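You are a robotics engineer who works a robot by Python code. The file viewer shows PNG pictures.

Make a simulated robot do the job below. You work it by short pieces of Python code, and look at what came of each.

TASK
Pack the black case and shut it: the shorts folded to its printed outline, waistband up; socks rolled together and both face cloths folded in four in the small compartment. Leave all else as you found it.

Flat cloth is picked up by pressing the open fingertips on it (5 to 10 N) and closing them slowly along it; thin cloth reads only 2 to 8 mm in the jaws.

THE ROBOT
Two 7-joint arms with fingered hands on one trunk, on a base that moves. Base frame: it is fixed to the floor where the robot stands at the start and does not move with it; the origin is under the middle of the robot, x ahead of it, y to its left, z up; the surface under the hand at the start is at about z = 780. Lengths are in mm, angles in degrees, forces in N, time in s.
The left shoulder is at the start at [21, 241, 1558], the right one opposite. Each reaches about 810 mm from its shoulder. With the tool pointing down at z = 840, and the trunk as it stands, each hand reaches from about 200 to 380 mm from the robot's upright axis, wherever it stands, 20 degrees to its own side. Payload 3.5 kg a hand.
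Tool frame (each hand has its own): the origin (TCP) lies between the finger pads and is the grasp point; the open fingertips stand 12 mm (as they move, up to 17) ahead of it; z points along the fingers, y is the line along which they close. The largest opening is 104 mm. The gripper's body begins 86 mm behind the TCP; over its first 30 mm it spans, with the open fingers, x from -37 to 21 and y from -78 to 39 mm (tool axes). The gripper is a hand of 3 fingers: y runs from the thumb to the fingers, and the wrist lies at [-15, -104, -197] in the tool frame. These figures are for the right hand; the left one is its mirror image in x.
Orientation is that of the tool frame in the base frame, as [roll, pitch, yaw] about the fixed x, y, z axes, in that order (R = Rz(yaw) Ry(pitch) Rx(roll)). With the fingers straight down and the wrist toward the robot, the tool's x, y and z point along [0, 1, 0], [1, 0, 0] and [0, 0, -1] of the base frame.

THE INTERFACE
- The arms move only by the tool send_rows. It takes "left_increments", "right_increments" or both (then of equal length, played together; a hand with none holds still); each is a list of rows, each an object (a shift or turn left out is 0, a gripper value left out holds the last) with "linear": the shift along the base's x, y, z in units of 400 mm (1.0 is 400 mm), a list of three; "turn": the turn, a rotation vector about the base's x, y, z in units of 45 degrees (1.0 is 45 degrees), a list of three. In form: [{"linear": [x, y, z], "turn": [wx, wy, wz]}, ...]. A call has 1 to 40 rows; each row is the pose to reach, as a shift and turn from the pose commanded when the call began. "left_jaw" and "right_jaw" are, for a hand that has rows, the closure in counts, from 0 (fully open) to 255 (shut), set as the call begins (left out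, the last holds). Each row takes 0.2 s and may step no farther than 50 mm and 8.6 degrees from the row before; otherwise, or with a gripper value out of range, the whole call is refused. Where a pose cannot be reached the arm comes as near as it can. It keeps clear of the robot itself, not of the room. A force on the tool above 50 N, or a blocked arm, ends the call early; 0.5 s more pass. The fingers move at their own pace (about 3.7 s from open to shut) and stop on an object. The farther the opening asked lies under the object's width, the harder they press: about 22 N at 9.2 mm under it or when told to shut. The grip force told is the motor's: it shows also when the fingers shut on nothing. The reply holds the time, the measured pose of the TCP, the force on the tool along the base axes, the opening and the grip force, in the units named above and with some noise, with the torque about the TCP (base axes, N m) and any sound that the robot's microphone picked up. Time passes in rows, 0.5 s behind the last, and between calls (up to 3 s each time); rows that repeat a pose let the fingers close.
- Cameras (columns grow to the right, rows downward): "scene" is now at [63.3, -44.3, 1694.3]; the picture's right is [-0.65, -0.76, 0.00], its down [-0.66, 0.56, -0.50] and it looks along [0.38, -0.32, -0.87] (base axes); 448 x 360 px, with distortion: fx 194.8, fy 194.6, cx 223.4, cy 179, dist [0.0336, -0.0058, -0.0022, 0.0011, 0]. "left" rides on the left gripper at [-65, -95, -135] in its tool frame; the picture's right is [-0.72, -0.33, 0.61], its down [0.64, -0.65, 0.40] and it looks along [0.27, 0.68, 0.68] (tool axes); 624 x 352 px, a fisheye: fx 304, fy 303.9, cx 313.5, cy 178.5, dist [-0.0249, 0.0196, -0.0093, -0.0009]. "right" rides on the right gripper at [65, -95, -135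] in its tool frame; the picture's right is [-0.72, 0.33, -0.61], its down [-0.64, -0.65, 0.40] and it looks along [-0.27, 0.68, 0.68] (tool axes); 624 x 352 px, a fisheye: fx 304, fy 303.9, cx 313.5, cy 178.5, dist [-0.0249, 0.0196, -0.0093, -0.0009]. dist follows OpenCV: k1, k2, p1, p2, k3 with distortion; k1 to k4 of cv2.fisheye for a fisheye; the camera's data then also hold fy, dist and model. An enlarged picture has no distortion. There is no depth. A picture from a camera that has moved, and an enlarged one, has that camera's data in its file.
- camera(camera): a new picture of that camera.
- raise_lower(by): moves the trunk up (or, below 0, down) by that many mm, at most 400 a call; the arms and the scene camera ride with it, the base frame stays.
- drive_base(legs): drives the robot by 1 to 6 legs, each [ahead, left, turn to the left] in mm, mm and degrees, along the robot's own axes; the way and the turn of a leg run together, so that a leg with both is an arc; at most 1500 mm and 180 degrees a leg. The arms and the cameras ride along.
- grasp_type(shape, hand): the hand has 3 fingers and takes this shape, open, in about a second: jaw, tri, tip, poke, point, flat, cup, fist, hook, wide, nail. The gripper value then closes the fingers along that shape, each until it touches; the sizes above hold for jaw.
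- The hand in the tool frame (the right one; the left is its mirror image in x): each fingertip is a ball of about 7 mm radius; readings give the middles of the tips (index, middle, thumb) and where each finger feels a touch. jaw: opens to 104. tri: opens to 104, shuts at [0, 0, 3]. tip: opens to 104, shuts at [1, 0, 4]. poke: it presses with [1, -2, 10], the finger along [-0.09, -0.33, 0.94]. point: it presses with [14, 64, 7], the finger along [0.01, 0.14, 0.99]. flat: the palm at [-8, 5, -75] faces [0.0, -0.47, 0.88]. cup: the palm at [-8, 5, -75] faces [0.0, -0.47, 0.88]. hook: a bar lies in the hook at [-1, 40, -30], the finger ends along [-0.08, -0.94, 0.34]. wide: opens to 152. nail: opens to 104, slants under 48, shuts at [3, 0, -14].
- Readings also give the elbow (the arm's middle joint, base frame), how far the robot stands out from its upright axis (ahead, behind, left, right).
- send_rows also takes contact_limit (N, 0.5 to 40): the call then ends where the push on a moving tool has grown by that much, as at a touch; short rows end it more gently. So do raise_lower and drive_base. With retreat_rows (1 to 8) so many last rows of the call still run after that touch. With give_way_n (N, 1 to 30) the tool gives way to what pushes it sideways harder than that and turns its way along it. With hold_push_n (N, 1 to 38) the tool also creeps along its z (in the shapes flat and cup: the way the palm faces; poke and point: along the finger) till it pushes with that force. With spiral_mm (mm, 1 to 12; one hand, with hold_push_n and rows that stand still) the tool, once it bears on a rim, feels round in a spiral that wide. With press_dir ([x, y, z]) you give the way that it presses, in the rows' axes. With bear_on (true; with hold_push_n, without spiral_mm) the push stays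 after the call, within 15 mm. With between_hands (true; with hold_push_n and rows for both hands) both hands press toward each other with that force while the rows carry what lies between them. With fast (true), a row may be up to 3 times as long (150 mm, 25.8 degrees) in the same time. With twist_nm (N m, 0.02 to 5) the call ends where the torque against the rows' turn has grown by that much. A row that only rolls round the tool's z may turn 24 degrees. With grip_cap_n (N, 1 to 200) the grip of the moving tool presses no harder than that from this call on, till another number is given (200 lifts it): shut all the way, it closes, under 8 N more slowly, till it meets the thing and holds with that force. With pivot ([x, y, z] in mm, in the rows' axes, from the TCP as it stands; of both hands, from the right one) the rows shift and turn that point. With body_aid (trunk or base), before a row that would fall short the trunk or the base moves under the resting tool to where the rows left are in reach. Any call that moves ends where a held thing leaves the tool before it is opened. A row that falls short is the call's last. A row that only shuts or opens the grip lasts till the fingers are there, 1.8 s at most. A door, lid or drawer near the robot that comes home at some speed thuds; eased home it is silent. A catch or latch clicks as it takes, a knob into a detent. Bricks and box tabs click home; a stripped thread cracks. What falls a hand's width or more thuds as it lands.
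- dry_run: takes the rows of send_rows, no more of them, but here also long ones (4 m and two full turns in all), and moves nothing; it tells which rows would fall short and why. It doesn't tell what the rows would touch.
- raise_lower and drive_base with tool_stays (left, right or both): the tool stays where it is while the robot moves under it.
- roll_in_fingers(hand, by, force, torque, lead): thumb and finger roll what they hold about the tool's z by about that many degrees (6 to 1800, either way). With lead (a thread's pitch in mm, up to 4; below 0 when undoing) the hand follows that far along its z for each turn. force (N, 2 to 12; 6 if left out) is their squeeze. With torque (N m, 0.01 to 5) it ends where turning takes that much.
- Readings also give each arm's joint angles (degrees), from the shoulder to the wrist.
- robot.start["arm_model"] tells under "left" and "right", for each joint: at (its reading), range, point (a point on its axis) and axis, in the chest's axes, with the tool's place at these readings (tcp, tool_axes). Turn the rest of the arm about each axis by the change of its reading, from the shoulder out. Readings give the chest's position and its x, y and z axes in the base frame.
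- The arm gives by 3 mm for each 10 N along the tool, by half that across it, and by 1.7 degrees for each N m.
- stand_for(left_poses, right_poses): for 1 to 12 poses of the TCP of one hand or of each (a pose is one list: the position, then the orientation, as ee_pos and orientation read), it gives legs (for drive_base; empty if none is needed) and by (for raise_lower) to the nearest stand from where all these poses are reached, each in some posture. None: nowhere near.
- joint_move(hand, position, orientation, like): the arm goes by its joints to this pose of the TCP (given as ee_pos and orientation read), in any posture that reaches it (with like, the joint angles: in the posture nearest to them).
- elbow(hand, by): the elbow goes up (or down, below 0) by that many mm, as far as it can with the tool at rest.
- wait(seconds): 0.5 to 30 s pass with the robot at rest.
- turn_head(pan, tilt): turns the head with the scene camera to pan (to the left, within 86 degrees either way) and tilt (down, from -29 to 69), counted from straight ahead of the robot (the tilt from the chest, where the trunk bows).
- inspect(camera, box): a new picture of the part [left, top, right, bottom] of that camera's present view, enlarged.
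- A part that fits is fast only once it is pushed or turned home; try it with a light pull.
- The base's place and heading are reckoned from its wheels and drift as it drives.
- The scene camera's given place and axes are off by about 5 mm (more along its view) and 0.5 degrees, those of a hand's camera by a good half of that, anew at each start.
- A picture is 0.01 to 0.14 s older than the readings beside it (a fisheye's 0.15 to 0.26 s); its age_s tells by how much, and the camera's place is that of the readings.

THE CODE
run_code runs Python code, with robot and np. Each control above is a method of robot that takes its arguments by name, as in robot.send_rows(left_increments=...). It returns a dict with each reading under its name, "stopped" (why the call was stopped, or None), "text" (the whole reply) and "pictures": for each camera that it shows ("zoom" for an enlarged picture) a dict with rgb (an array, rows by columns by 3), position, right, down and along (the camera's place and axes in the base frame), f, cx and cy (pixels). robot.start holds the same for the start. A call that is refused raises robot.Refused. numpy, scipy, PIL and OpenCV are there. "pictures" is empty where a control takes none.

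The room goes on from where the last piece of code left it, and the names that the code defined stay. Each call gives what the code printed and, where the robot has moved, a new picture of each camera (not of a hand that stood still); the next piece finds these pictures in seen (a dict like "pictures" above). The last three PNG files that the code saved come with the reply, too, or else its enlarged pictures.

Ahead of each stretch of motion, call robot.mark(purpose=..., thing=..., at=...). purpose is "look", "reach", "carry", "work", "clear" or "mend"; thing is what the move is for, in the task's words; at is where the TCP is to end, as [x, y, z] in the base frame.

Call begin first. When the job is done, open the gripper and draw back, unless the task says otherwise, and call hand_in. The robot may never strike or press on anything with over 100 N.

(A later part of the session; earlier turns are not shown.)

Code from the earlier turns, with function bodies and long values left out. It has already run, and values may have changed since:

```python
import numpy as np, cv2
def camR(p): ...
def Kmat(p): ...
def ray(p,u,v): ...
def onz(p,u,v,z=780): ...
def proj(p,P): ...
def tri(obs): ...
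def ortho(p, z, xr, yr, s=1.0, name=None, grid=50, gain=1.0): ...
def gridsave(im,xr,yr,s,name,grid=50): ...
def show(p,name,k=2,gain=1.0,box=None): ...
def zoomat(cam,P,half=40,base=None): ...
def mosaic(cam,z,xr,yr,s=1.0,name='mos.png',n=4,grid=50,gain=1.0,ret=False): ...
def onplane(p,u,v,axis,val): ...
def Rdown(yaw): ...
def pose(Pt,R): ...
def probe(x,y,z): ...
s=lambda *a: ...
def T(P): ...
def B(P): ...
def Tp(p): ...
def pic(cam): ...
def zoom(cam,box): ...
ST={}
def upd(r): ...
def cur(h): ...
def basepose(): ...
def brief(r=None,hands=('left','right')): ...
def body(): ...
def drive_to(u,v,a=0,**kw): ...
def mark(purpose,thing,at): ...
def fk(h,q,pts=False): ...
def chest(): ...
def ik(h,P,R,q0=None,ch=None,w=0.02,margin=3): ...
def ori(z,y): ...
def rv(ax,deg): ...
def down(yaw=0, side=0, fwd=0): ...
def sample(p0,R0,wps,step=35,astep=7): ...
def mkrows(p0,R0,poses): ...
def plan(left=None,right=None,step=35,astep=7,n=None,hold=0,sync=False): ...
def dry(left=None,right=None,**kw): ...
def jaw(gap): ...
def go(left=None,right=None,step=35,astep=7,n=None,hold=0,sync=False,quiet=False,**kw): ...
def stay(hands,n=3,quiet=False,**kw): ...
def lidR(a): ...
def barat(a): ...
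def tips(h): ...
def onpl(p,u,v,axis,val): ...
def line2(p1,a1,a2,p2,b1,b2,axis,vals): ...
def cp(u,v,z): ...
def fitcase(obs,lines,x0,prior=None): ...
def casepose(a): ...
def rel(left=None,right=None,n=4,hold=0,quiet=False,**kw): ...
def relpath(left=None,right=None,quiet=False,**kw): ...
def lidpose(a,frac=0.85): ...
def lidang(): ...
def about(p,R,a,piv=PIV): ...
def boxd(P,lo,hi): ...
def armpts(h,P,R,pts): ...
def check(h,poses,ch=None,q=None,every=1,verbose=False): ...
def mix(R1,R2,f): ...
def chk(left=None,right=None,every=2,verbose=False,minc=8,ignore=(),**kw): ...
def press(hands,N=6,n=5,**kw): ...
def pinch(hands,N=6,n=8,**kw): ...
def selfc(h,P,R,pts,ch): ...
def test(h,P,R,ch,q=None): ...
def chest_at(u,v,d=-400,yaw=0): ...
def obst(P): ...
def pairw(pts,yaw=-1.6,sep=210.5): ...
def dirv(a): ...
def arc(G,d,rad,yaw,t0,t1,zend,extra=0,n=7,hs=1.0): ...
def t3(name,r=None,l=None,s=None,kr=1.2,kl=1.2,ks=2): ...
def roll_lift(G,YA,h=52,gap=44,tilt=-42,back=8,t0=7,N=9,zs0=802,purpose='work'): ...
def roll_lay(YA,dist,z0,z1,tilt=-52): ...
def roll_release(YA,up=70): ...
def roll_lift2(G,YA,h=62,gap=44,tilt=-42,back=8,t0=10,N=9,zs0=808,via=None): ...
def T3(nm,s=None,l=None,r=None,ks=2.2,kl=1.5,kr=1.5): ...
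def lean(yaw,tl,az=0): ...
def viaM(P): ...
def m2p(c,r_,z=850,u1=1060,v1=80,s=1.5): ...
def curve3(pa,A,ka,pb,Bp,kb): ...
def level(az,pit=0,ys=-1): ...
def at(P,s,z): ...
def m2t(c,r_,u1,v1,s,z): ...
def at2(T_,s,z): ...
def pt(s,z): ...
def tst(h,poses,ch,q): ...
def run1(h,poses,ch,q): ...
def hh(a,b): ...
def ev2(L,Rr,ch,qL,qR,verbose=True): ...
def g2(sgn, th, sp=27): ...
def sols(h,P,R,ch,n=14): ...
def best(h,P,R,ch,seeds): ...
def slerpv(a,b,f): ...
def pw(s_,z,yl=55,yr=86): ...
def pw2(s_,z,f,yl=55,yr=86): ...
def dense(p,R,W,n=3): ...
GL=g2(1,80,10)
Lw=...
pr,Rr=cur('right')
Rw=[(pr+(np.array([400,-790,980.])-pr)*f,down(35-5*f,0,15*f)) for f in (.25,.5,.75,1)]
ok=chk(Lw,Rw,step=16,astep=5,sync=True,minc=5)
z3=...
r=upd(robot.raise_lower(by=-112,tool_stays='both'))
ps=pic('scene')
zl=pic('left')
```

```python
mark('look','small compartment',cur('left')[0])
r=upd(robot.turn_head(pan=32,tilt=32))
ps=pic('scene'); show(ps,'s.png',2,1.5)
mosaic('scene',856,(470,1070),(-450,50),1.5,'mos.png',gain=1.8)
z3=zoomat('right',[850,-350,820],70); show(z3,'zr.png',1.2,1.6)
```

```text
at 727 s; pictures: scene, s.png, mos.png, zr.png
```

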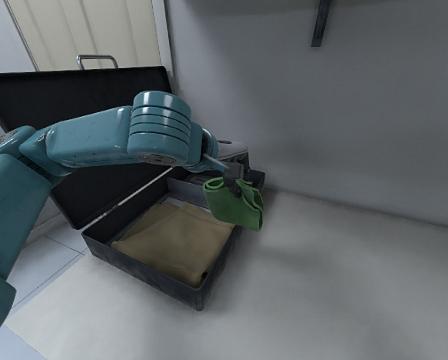

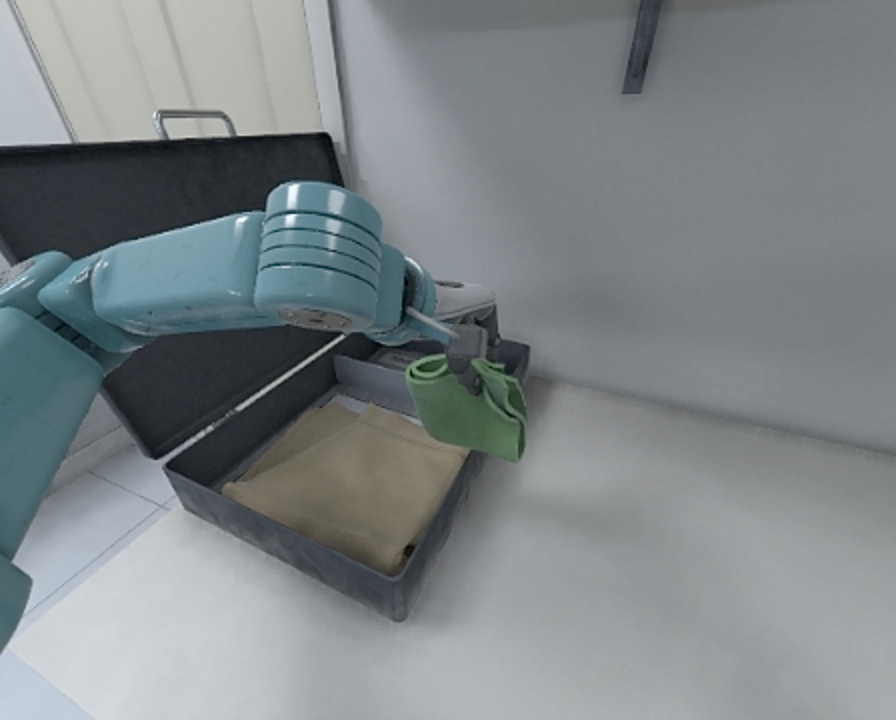

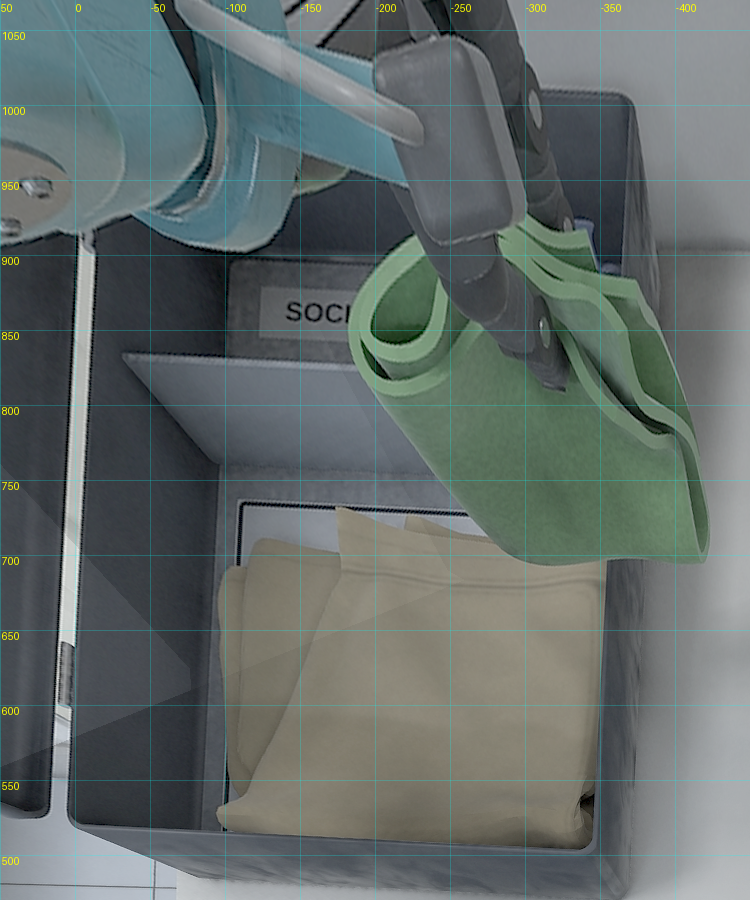

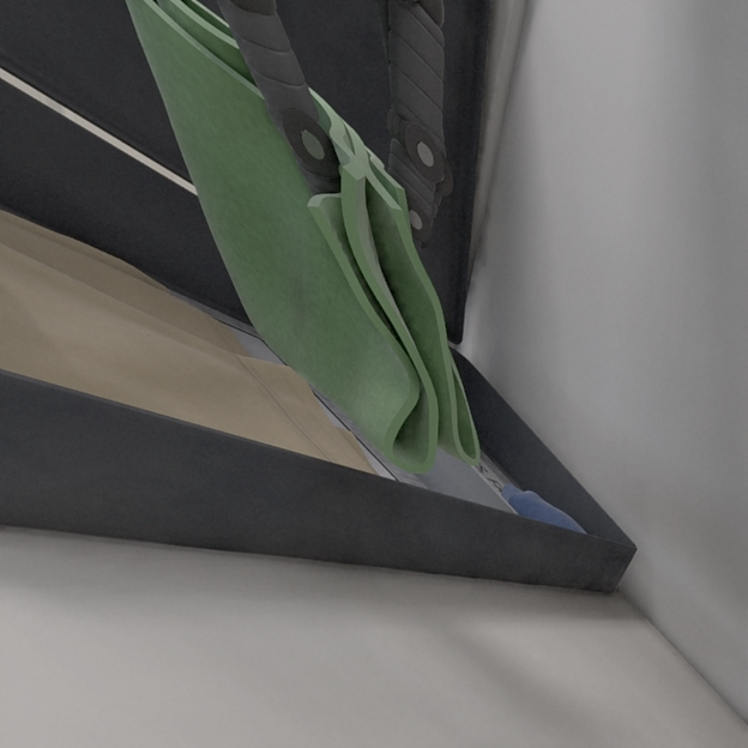

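```python
zs=ps; zr=z3; pl,Rl=cur('left')
c1=T3('bottom open end',s=(519,461),r=(420,472),l=(670,425),ks=2,kr=1.2)
c2=T3('top open end (3rd)',s=(503,396),r=(352,172),l=(578,366),ks=2,kr=1.2)
c3=T3('spine top',s=(408,372),l=(335,500),ks=2)
c4=T3('spine bottom',s=(438,440),r=(252,320),ks=2,kr=1.2)
for c in (c1,c2,c3,c4): print(Rl.inv().apply(c-pl).round())
print(onz(ps,529/2,345/2,856), tri([(ps,529/2,345/2),(z3,636/1.2,547/1.2)]))
print(ST['chest position'],chest())
```

```text
bottom open end [ 645.3 -429.6  913.2] [2.6, 10.3, 11.8]
top open end (3rd) [ 619.1 -409.9 1021.4] [3.9, 5.8, 9.7]
spine top [ 624.6 -304.4 1015.8] [0.9, 0.9]
spine bottom [ 640.7 -331.9  917.3] [2.8, 2.8]
[-34. -29. 100.]
[-35. -28. -13.]
[ 70. -32. -26.]
[ 61. -39.  76.]
[1005.4 -369.1  856. ] (array([1003.1, -370.1,  859. ]), [1.6, 1.6])
[92.7, -529.1, 1072.2] (array([ 205.9, -496.1, 1072.2]), array([[ 1. ,  0.2,  0.3],
       [-0.2,  1. , -0. ],
       [-0.3,  0. ,  1. ]]))
at 727 s; pictures: none, as the robot has not moved
```

```python
def LR(lean_,sp=3,yaw=-3): return rv([0,0,1],yaw)*g2(1,lean_,sp)
W1=[(np.array([780,-350,1005.]),LR(22,8)),(np.array([890,-250,995.]),LR(27,5)),(np.array([955,-160,975.]),LR(28)),(np.array([966,-147,930.]),LR(25))]
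W2=[(np.array([968,-147,900.]),LR(23)),(np.array([962,-147,880.]),LR(20)),(np.array([945,-146,856.]),LR(14)),(np.array([922,-145,832.]),LR(7)),(np.array([908,-144,814.]),LR(2))]
ok=chk(W1+W2,None,step=25,astep=6,minc=5)
qL=np.array(ST['left_joint angles'])
for o in run1('left',W1+W2,chest(),qL): print(o[0].round(),round(o[1]),o[5][3].round(),round(np.linalg.norm(o[5][1]-o[5][5])))
```

```text
left ikerr 0 {'lid': (19, 'upper', 8), 'case': (-9, 'thumb', 23), 'wall': (36, 'knuckle', 18)} q [ 93  47 -77  46  80 -48   7]
dry 24 rows: every row is in reach
[105.  58. -74. 116.  46. -72.  69.] 0 [ 490.  -58. 1074.] 357
[102.  59. -76.  90.  48. -50.  50.] 0 [ 485.  -52. 1065.] 450
[100.  55. -75.  63.  64. -36.  23.] 0 [ 501.  -70. 1059.] 525
[ 97.  51. -74.  53.  71. -33.  13.] 0 [ 512.  -86. 1046.] 545
[ 95.  49. -74.  49.  74. -32.  10.] 0 [ 517.  -96. 1036.] 552
[ 94.  48. -74.  48.  75. -33.   9.] 0 [ 519.  -98. 1032.] 554
[ 93.  48. -75.  48.  77. -38.   8.] 0 [ 518.  -98. 1029.] 554
[ 93.  48. -76.  48.  78. -44.   8.] 0 [ 517.  -97. 1027.] 553
[ 93.  47. -77.  46.  80. -48.   7.] 0 [ 519. -101. 1025.] 556
at 727 s; pictures: scene
```

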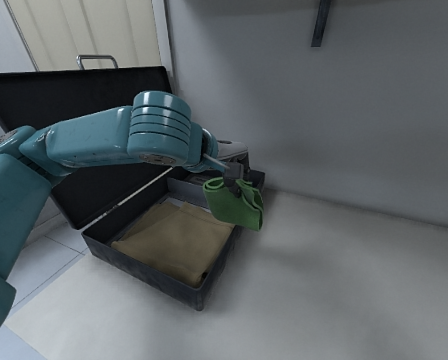

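```python
mark('carry','folded green face cloth',W2[-1][0])
r=go(W1,None,step=22,astep=6)
zs=zoomat('scene',[930,-150,850],35); show(zs,'zs.png',1.5,1.8)
zl=pic('left'); show(zl,'l.png',1.5,1.8)
z3=zoomat('right',[930,-150,860],40); show(z3,'zr.png',1.2,1.8)
```

```text
left [ 966.2 -147.6  929.7] z [ 42  -7 -90] y [90 -4 43] F [-0.4  1.8  1.3] gap 0.0 g 19.1 q [ 98  51 -74  54  71 -33  14] elb [ 511.7  -84.4 1044. ]
at 732 s; pictures: scene, left, zs.png, l.png, zr.png
```

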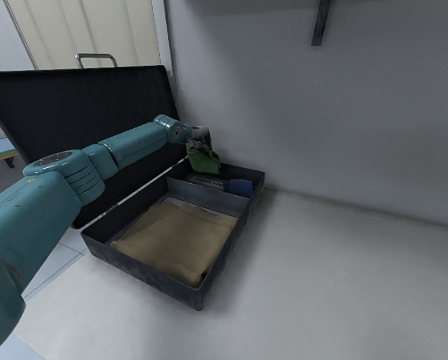

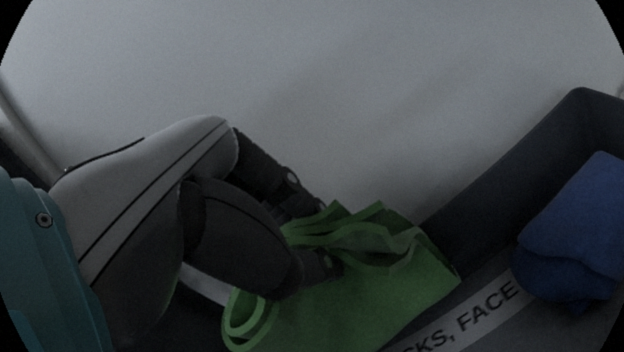

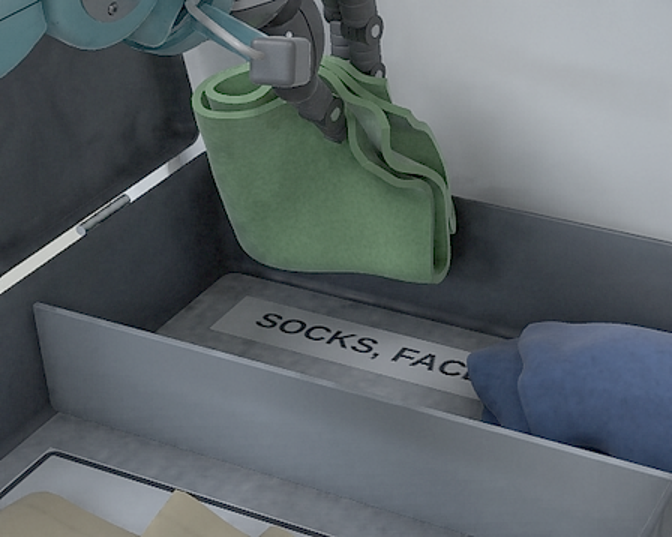

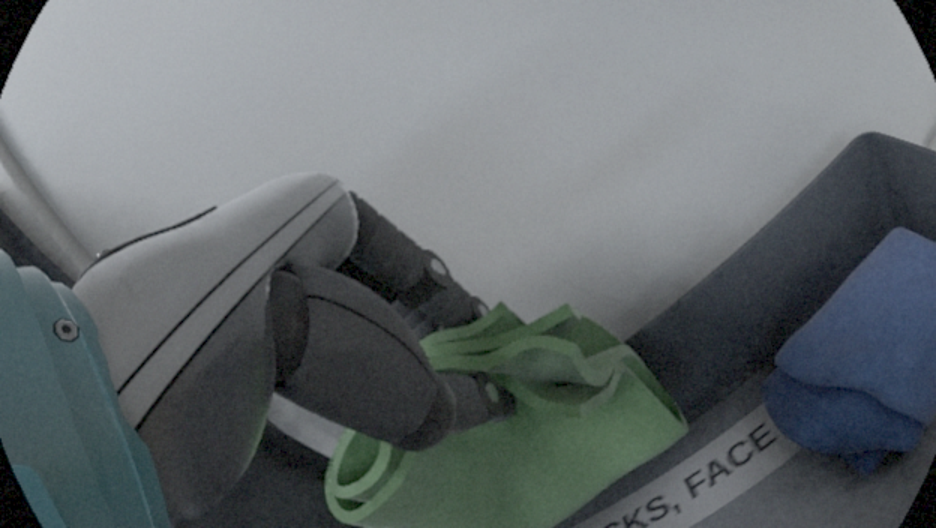

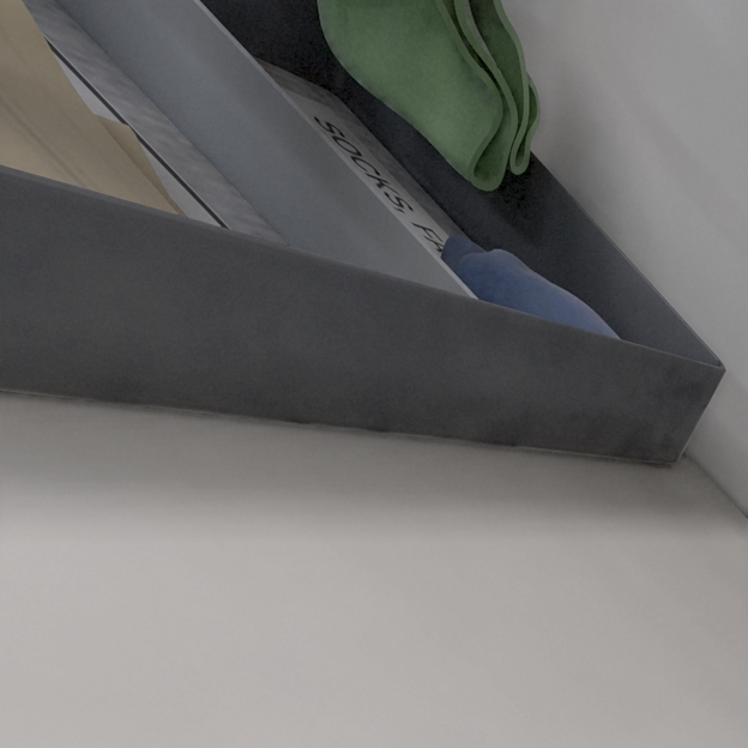

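```python
zr=z3
T3('near loop',s=(441,282),r=(485,188),l=(687,428),ks=1.5,kr=1.2)
T3('far loop',s=(454,228),r=(518,173),ks=1.5,kr=1.2)
T3('spine bottom',s=(243,250),r=(333,50),ks=1.5,kr=1.2)
print('far rim',onz(zl,630/1.5,341/1.5,856),onz(zl,868/1.5,132/1.5,856),onz(zs,460/1.5,198/1.5,856),onz(zs,670/1.5,243/1.5,856))
print('far floor',onz(zs,232/1.5,272/1.5,787),onz(zs,500/1.5,338/1.5,787),onz(zl,690/1.5,420/1.5,787))
print('divider',onz(zs,36/1.5,304/1.5,848),onz(zs,500/1.5,428/1.5,848),onz(zr,470/1.2,293/1.2,848))
T3('sock tip',s=(470,362),l=(765,395),ks=1.5)
```

```text
near loop [ 966.4 -194.2  830.8] [1.7, 8.4, 9.5]
far loop [1006.9 -184.5  844.1] [2.4, 2.4]
spine bottom [986.8 -59.9 815. ] [3.1, 3.1]
far rim [1008.  -193.5  856. ] [ 993.8 -385.6  856. ] [1015.6 -183.3  856. ] [1009.4 -305.7  856. ]
far floor [998.1 -41.6 787. ] [ 989.8 -217.8  787. ] [ 993.5 -193.4  787. ]
divider [843.  -23.7 848. ] [ 831.9 -278.1  848. ] [ 833.8 -338.7  848. ]
sock tip [ 947.7 -225.9  806.8] [10.8, 10.8]
at 732 s; pictures: none, as the robot has not moved
```

```python
W2=[(np.array([976,-147,908.]),LR(28)),(np.array([966,-147,888.]),LR(27)),(np.array([942,-146,874.]),LR(21)),(np.array([918,-145,855.]),LR(12)),(np.array([905,-144,834.]),LR(5))]
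print(dry(W2+[(np.array([907,-144,813.]),LR(2))],None,step=9,astep=3.5))
r=go(W2,None,step=9,astep=3.5)
zs=zoomat('scene',[930,-150,830],30); show(zs,'zs.png',1.5,1.8)
zl=pic('left'); show(zl,'l.png',1.5,1.8)
```

```text
dry 17 rows: every row is in reach
True
left [ 904.4 -143.7  834.4] z [   8   -6 -100] y [100  -5   8] F [0.5 0.6 0.7] gap 0.0 g 20.2 q [ 94  52 -78  54  77 -47  12] elb [ 508.2  -82.1 1031. ]
at 736 s; pictures: scene, left, zs.png, l.png
```

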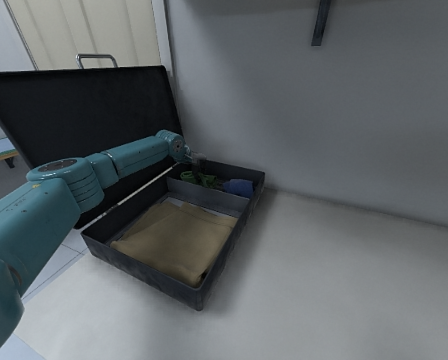

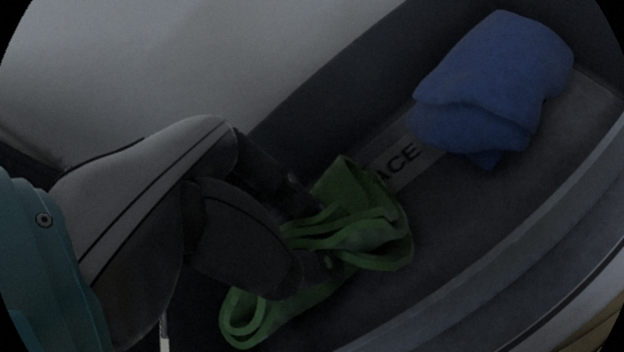

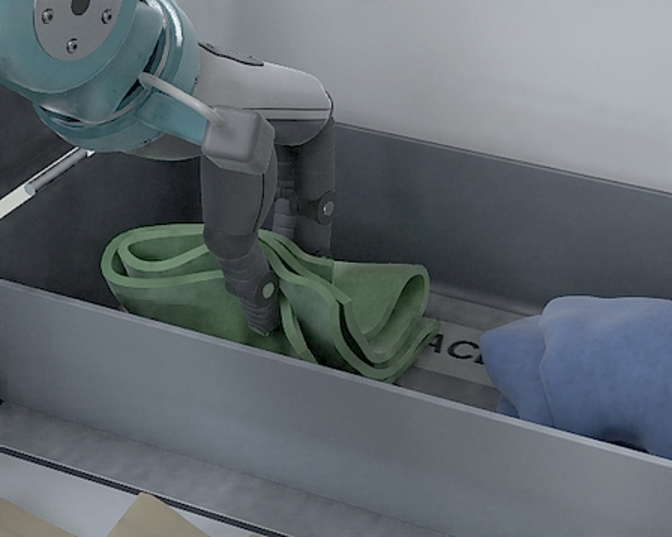

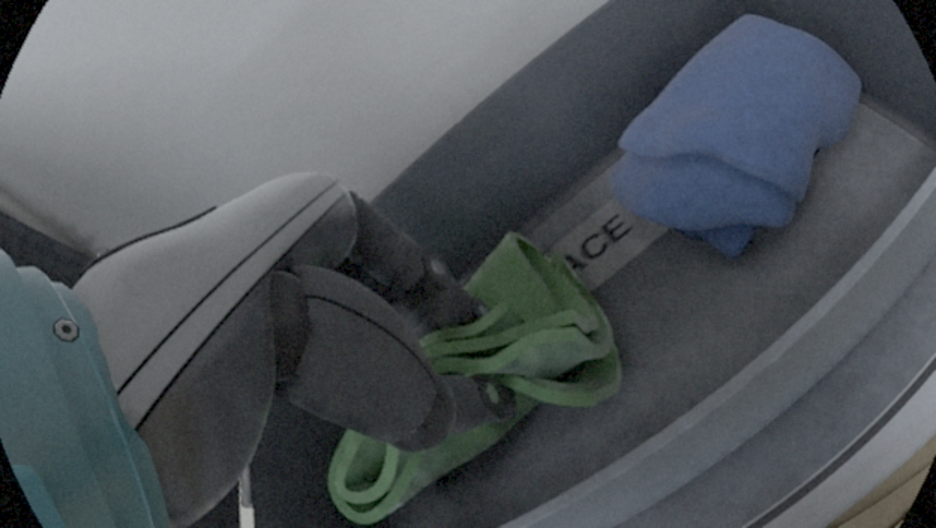

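```python
r=go([(np.array([903,-144,822.]),LR(5)),(np.array([902,-144,814.]),LR(6))],None,step=6,astep=3)
pl,Rl=cur('left')
mark('clear','folded green face cloth',[900,-170,930])
r=rel([0,0,0],None,n=1,hold=3,left_jaw=jaw(26),quiet=True)
r=go([(pl+[-3,0,25],Rl),(np.array([895,-150,880.]),LR(10)),(np.array([880,-175,925.]),LR(15))],None,step=10,astep=4)
zs=zoomat('scene',[930,-150,830],30); show(zs,'zs.png',1.5,1.8)
zl=pic('left'); show(zl,'l.png',1.5,1.8)
```

```text
left [ 902.1 -143.2  815.1] z [ 10  -6 -99] y [99 -6 10] F [-0.6  0.9  3.5] gap 0.0 g 19.4 q [ 91  53 -78  56  76 -44  13] elb [ 503.2  -78.1 1021. ]
left [ 880.1 -174.9  925.4] z [ 26  -7 -96] y [96 -5 26] F [0.3 1.4 0.4] gap 26.4 g 0.1 q [ 99  63 -77  81  64 -49  32] elb [ 470.9  -39.2 1055. ]
at 742 s; pictures: scene, left, zs.png, l.png
```

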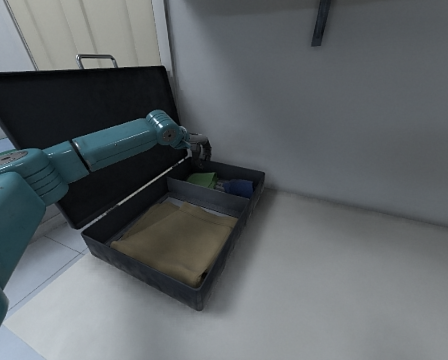

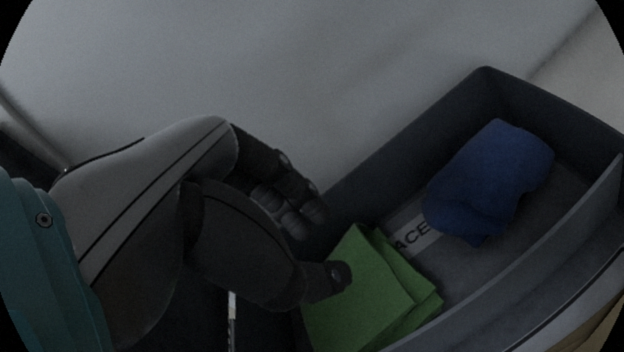

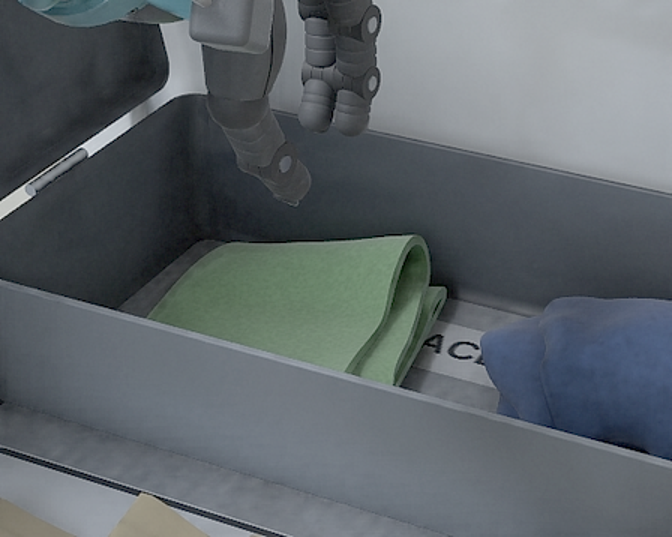

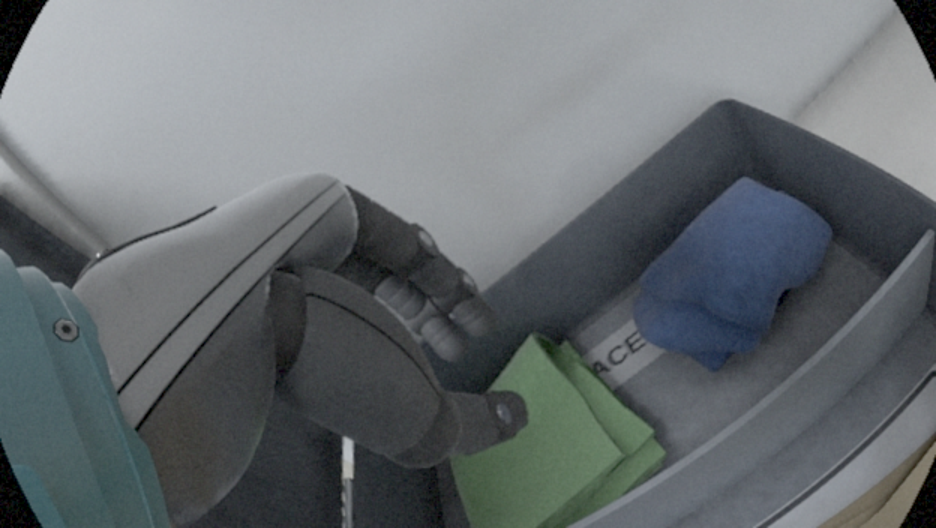

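```python
zl=zoomat('left',[915,-130,800],90); show(zl,'zl.png',1.4,2.2)
mosaic('left',802,(810,1040),(-390,0),2.4,'mos.png',gain=2.2)
```

```text
at 742 s; pictures: zl.png, mos.png
```

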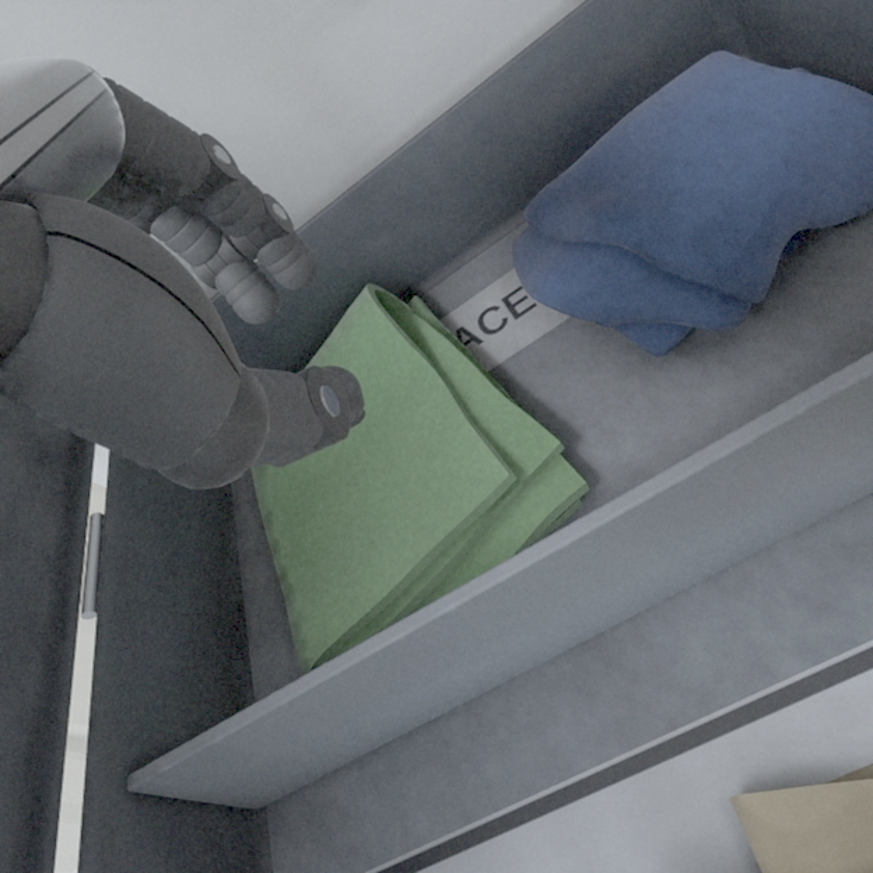

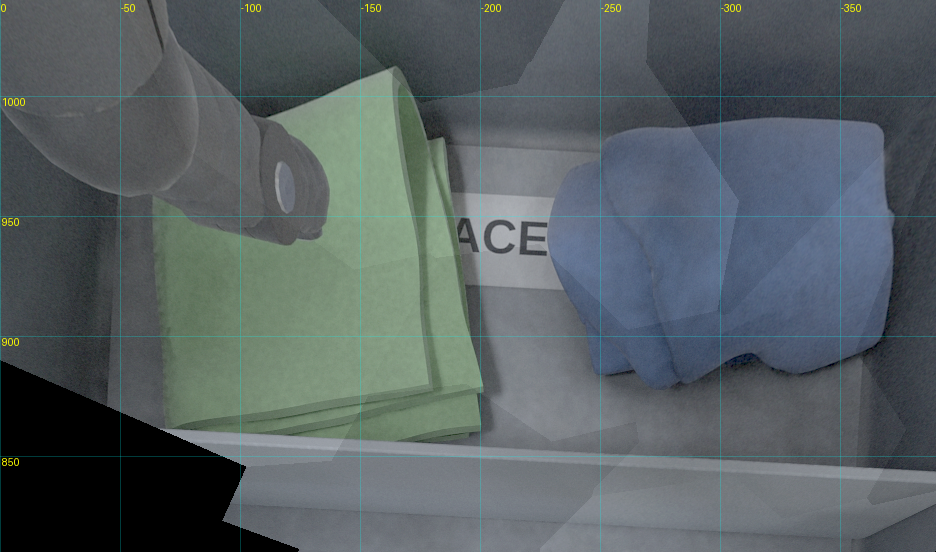

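```python
W=[(np.array([850,-270,970.]),LR(20,5,-10)),(np.array([760,-400,990.]),LR(20,8,-20)),(np.array([660,-440,990.]),LR(20,8,-25))]
pr,Rr=cur('right')
Rw=[(pr+(np.array([680,-740,960.])-pr)*f,mix(Rr,lean(10,20,-10),f)) for f in (.33,.66,1)]
ok=chk(W,Rw,step=30,astep=6,sync=True,minc=5)
if ok:
    mark('clear','folded green face cloth',W[-1][0])
    r=go(W,Rw,step=30,astep=6,sync=True)
    mark('look','pink face cloth',cur('right')[0])
    r=upd(robot.turn_head(pan=-18,tilt=38))
    ps=pic('scene'); show(ps,'s.png',2,1.3)
    zr=zoomat('right',[890,-1160,790],60); show(zr,'zr.png',1.4,1.5)
```

```text
left ikerr 0 {'lid': (12, 'upper', 0)} q [104  57 -72 134  53 -70  69]
right ikerr 3 {} q [120  51 -98 120  49 -60  62]
dry 13 rows: every row is in reach
left [ 659.5 -439.7  989.8] z [ 25 -27 -93] y [ 85 -40  35] F [0.6 1.5 1.2] gap 26.4 g 0.0 q [105  57 -73 134  53 -70  69] elb [ 493.2  -60.9 1073. ]
right [ 680.2 -739.2  959.7] z [ 33  -6 -94] y [93 19 32] F [0.1 0.5 0.7] gap 38.8 g 0.0 q [118  51 -96 120  49 -61  60] elb [ 351.4 -985.1 1111. ]
at 747 s; pictures: scene, right, left, s.png, zr.png
```

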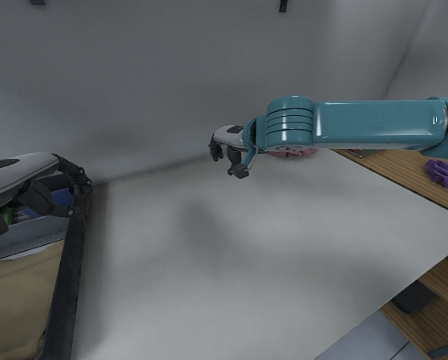

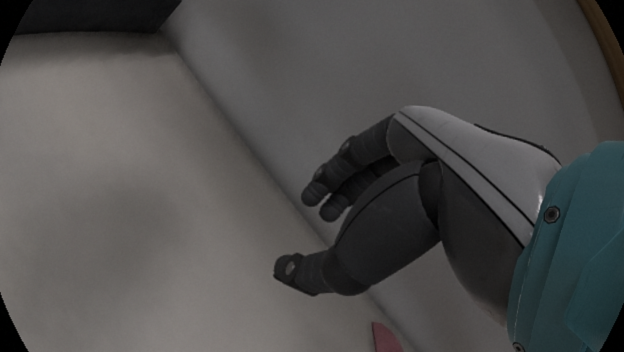

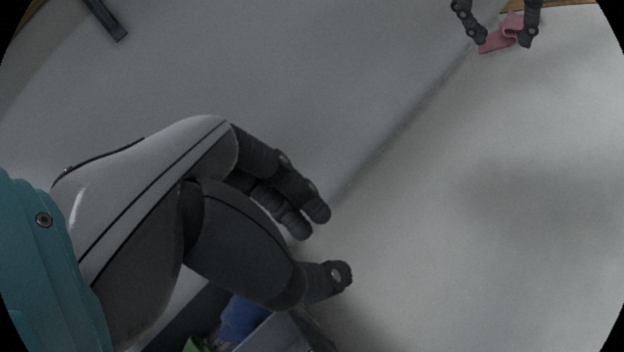

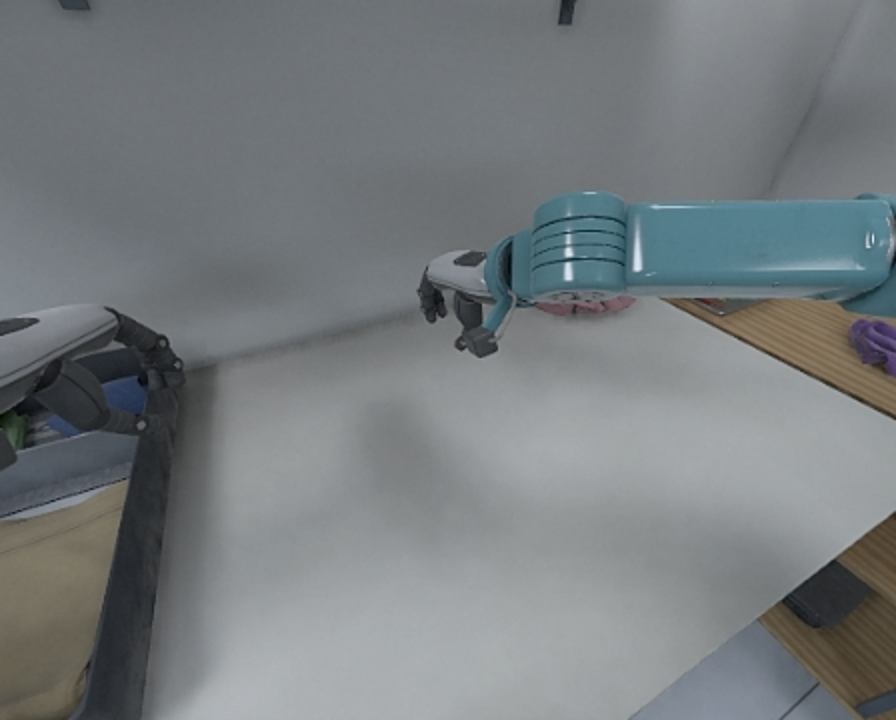

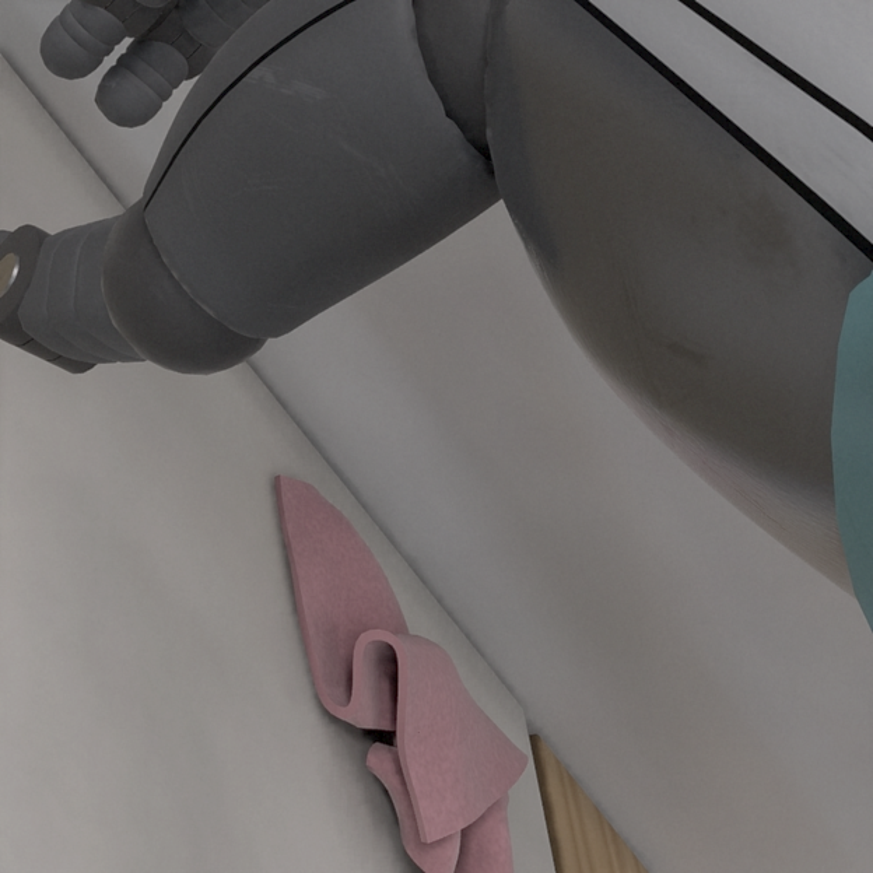

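```python
print('edge',onz(ps,640/2,712/2,781),onz(ps,890/2,515/2,781))
mark('reach','pink face cloth',[700,-1150,960])
r=drive_to(92,-900,2); print(r['stopped'],basepose(),cur('left')[0],cur('right')[0])
ps=pic('scene'); show(ps,'s.png',2,1.3)
zr=zoomat('right',[890,-1160,790],90); show(zr,'zr.png',1.4,1.5)
zl=zoomat('left',[890,-1160,790],50); show(zl,'zl.png',1.4,1.5)
```

```text
edge [ 317.  -728.5  781. ] [  306.9 -1140.6   781. ]
None [  86.2 -886.7    1.2] [ 616.1 -740.7  989.8] [  694.1 -1031.3   960.1]
at 750 s; pictures: scene, right, left, s.png, zr.png, zl.png
```

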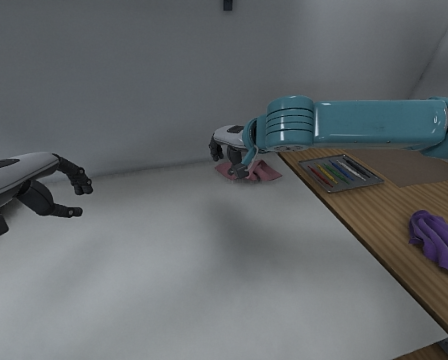

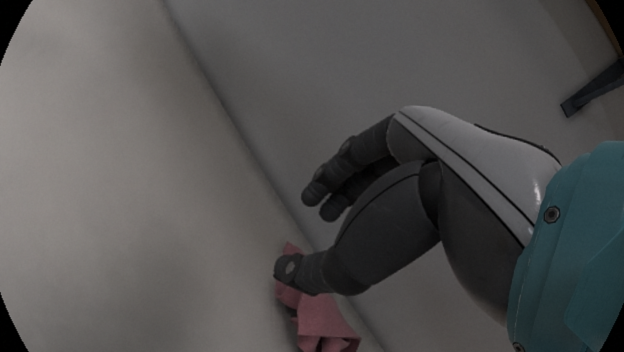

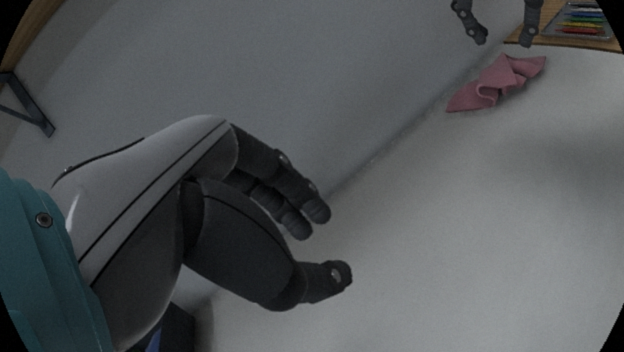

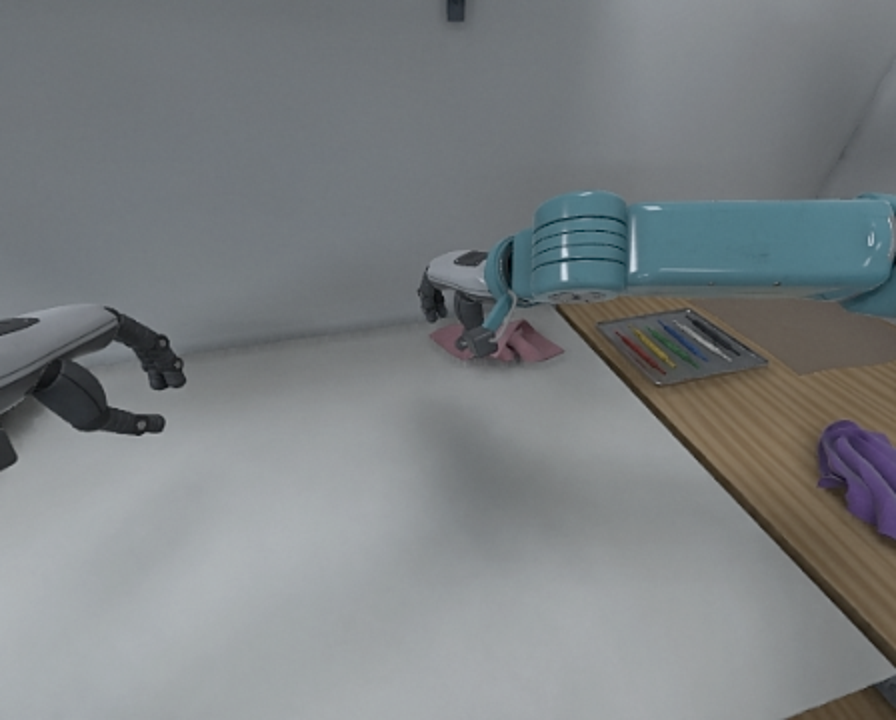

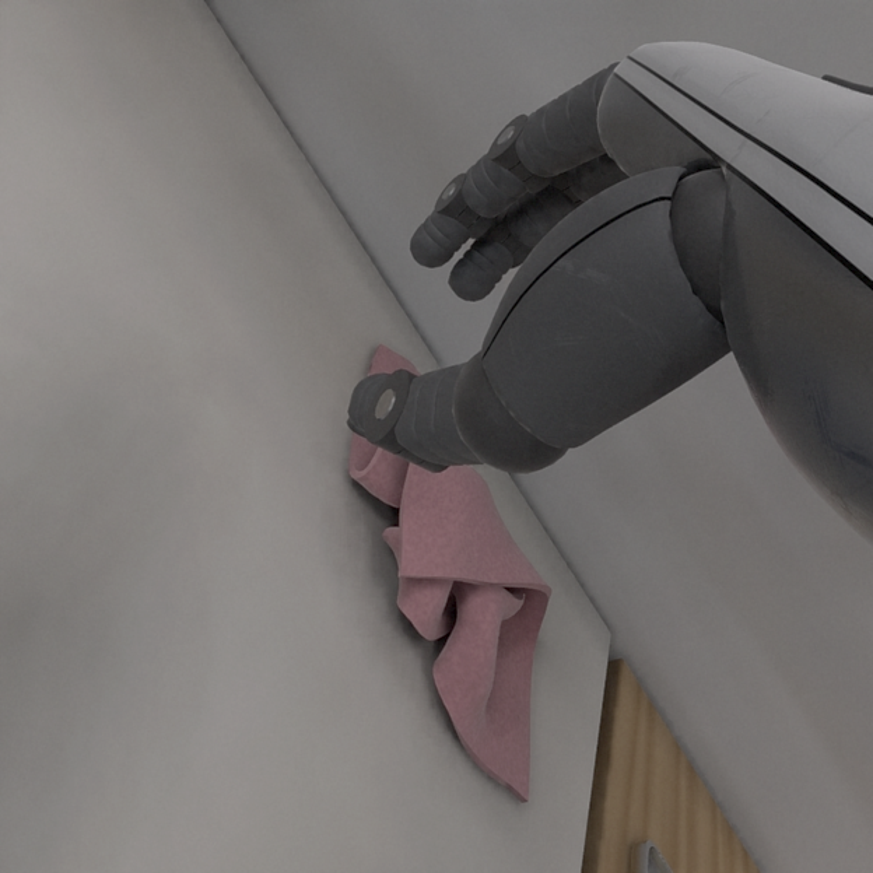

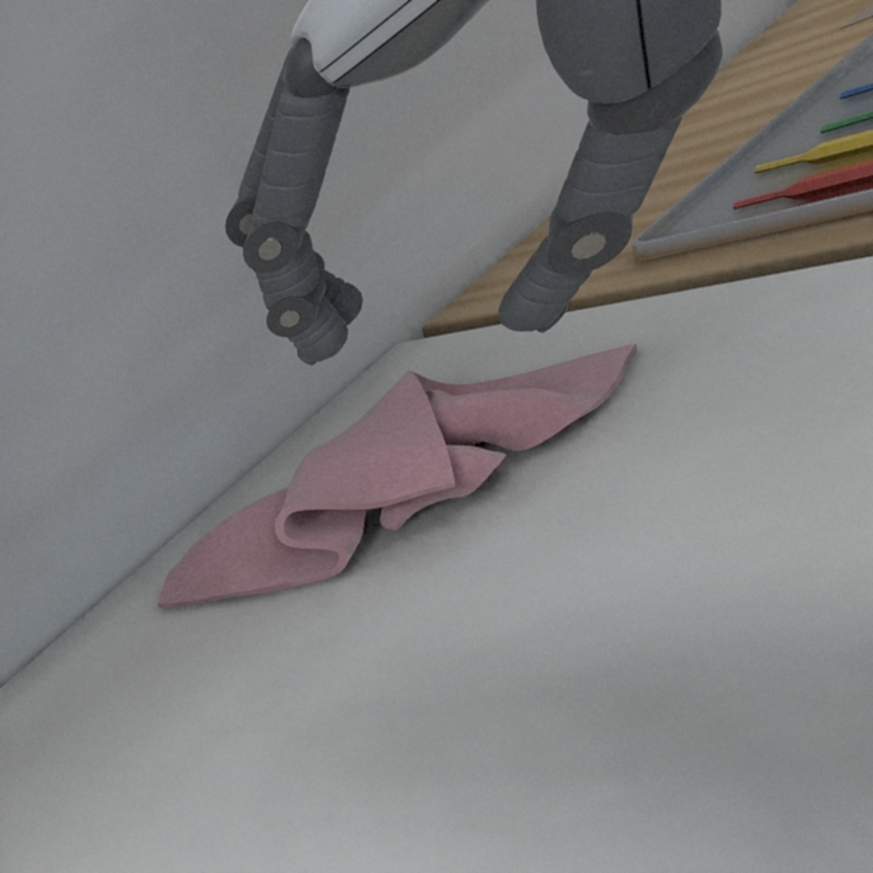

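```python
K1=T3('top corner',l=(453,486),r=(400,576),kl=1.4,kr=1.4)
K2=T3('right near corner',l=(635,345),r=(527,800),kl=1.4,kr=1.4)
K3=T3('left far corner',l=(159,605),r=(381,345),kl=1.4,kr=1.4)
K4=T3('apex',l=(411,372),r=(549,588),kl=1.4,kr=1.4)
K5=T3('under pt',l=(504,455),r=(433,639),kl=1.4,kr=1.4)
K6=T3('under pt2',l=(392,528),r=(386,530),kl=1.4,kr=1.4)
e=curve3(zl,[(453,486),(445,450),(432,410),(411,372)],1.4,zr,[(400,576),(450,578),(500,583),(549,588)],1.4)
e=curve3(zl,[(420,496),(380,507),(340,510)],1.4,zr,[(400,576),(399,530),(403,490),(409,462)],1.4)
zs=zoomat('scene',[880,-1160,790],22); show(zs,'zs.png',1.8,1.5)
mosaic('right',800,(760,1010),(-1320,-1020),2.8,'mos.png',gain=1.6)
```

```text
top corner [  801.3 -1153.1   805.6] [2.5, 2.5]
right near corner [  803.8 -1291.4   790.3] [2.6, 2.6]
left far corner [  934.2 -1065.4   785.8] [2.2, 2.2]
apex [  872.2 -1232.6   829.7] [2.5, 2.5]
under pt [  806.1 -1194.3   794.7] [3.5, 3.5]
under pt2 [  830.4 -1141.8   788.3] [2.9, 2.9]
  (453, 486) -> [400. 576.] [  801.3 -1153.1   805.6] 2.5
  (445, 450) -> [428. 577.] [  803.1 -1158.6   822. ] 0.1
  (432, 410) -> [480. 581.] [  824.5 -1183.4   830.9] 0.0
  (411, 372) -> [538. 587.] [  861.8 -1221.8   833.6] 0.0
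  (420, 496) -> [400. 563.] [  820.  -1155.8   796.5] 0.1
  (380, 507) -> [399. 527.] [  832.3 -1143.    799.7] 0.1
  (340, 510) -> [404. 487.] [  841.3 -1127.5   810. ] 0.1
at 750 s; pictures: zs.png, mos.png
```

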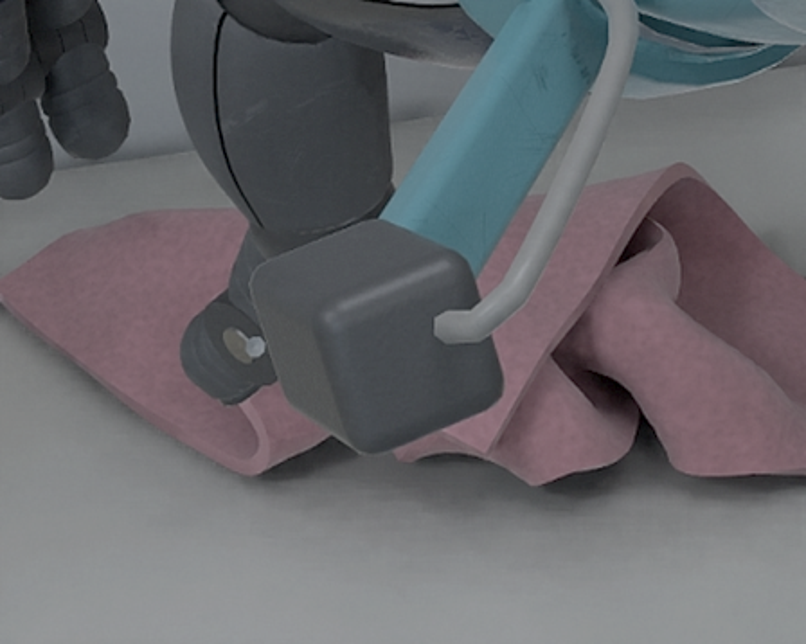

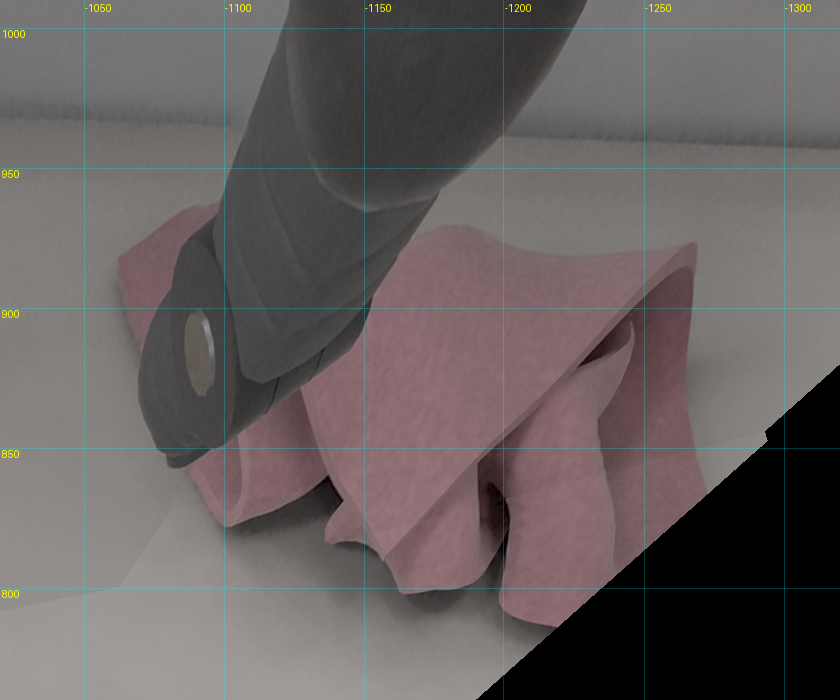

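```python
pr,Rr=cur('right'); RP=down(-6,0,45)
Rw=[(np.array([735,-1110,890.]),mix(Rr,RP,.6)),(np.array([772,-1150,838.]),RP)]
ok=chk(None,Rw+[(np.array([818,-1155,810.]),RP)],step=25,astep=6,minc=3)
if ok:
    mark('reach','pink face cloth corner',[818,-1155,810])
    r=go(None,Rw,step=22,astep=6,right_jaw=jaw(28))
    zr=zoomat('right',[815,-1158,803],55); show(zr,'zr.png',1.4,1.6)
    zl=zoomat('left',[815,-1158,803],28); show(zl,'zl.png',1.4,1.6)
    zs=zoomat('scene',[815,-1158,803],16); show(zs,'zs.png',1.6,1.6)
```

```text
right ikerr 0 {'table': (17, 'thumb', 9)} q [ 85  48 -98  93 -21 -56 111]
dry 10 rows: every row is in reach
right [  771.6 -1149.8   838.3] z [ 70  -7 -71] y [70 -7 71] F [1.6 1.3 1.2] gap 27.6 g 0.1 q [ 85  55 -96 108 -18 -63 106] elb [  396.5 -1352.1   996. ]
at 752 s; pictures: scene, right, zr.png, zl.png, zs.png
```

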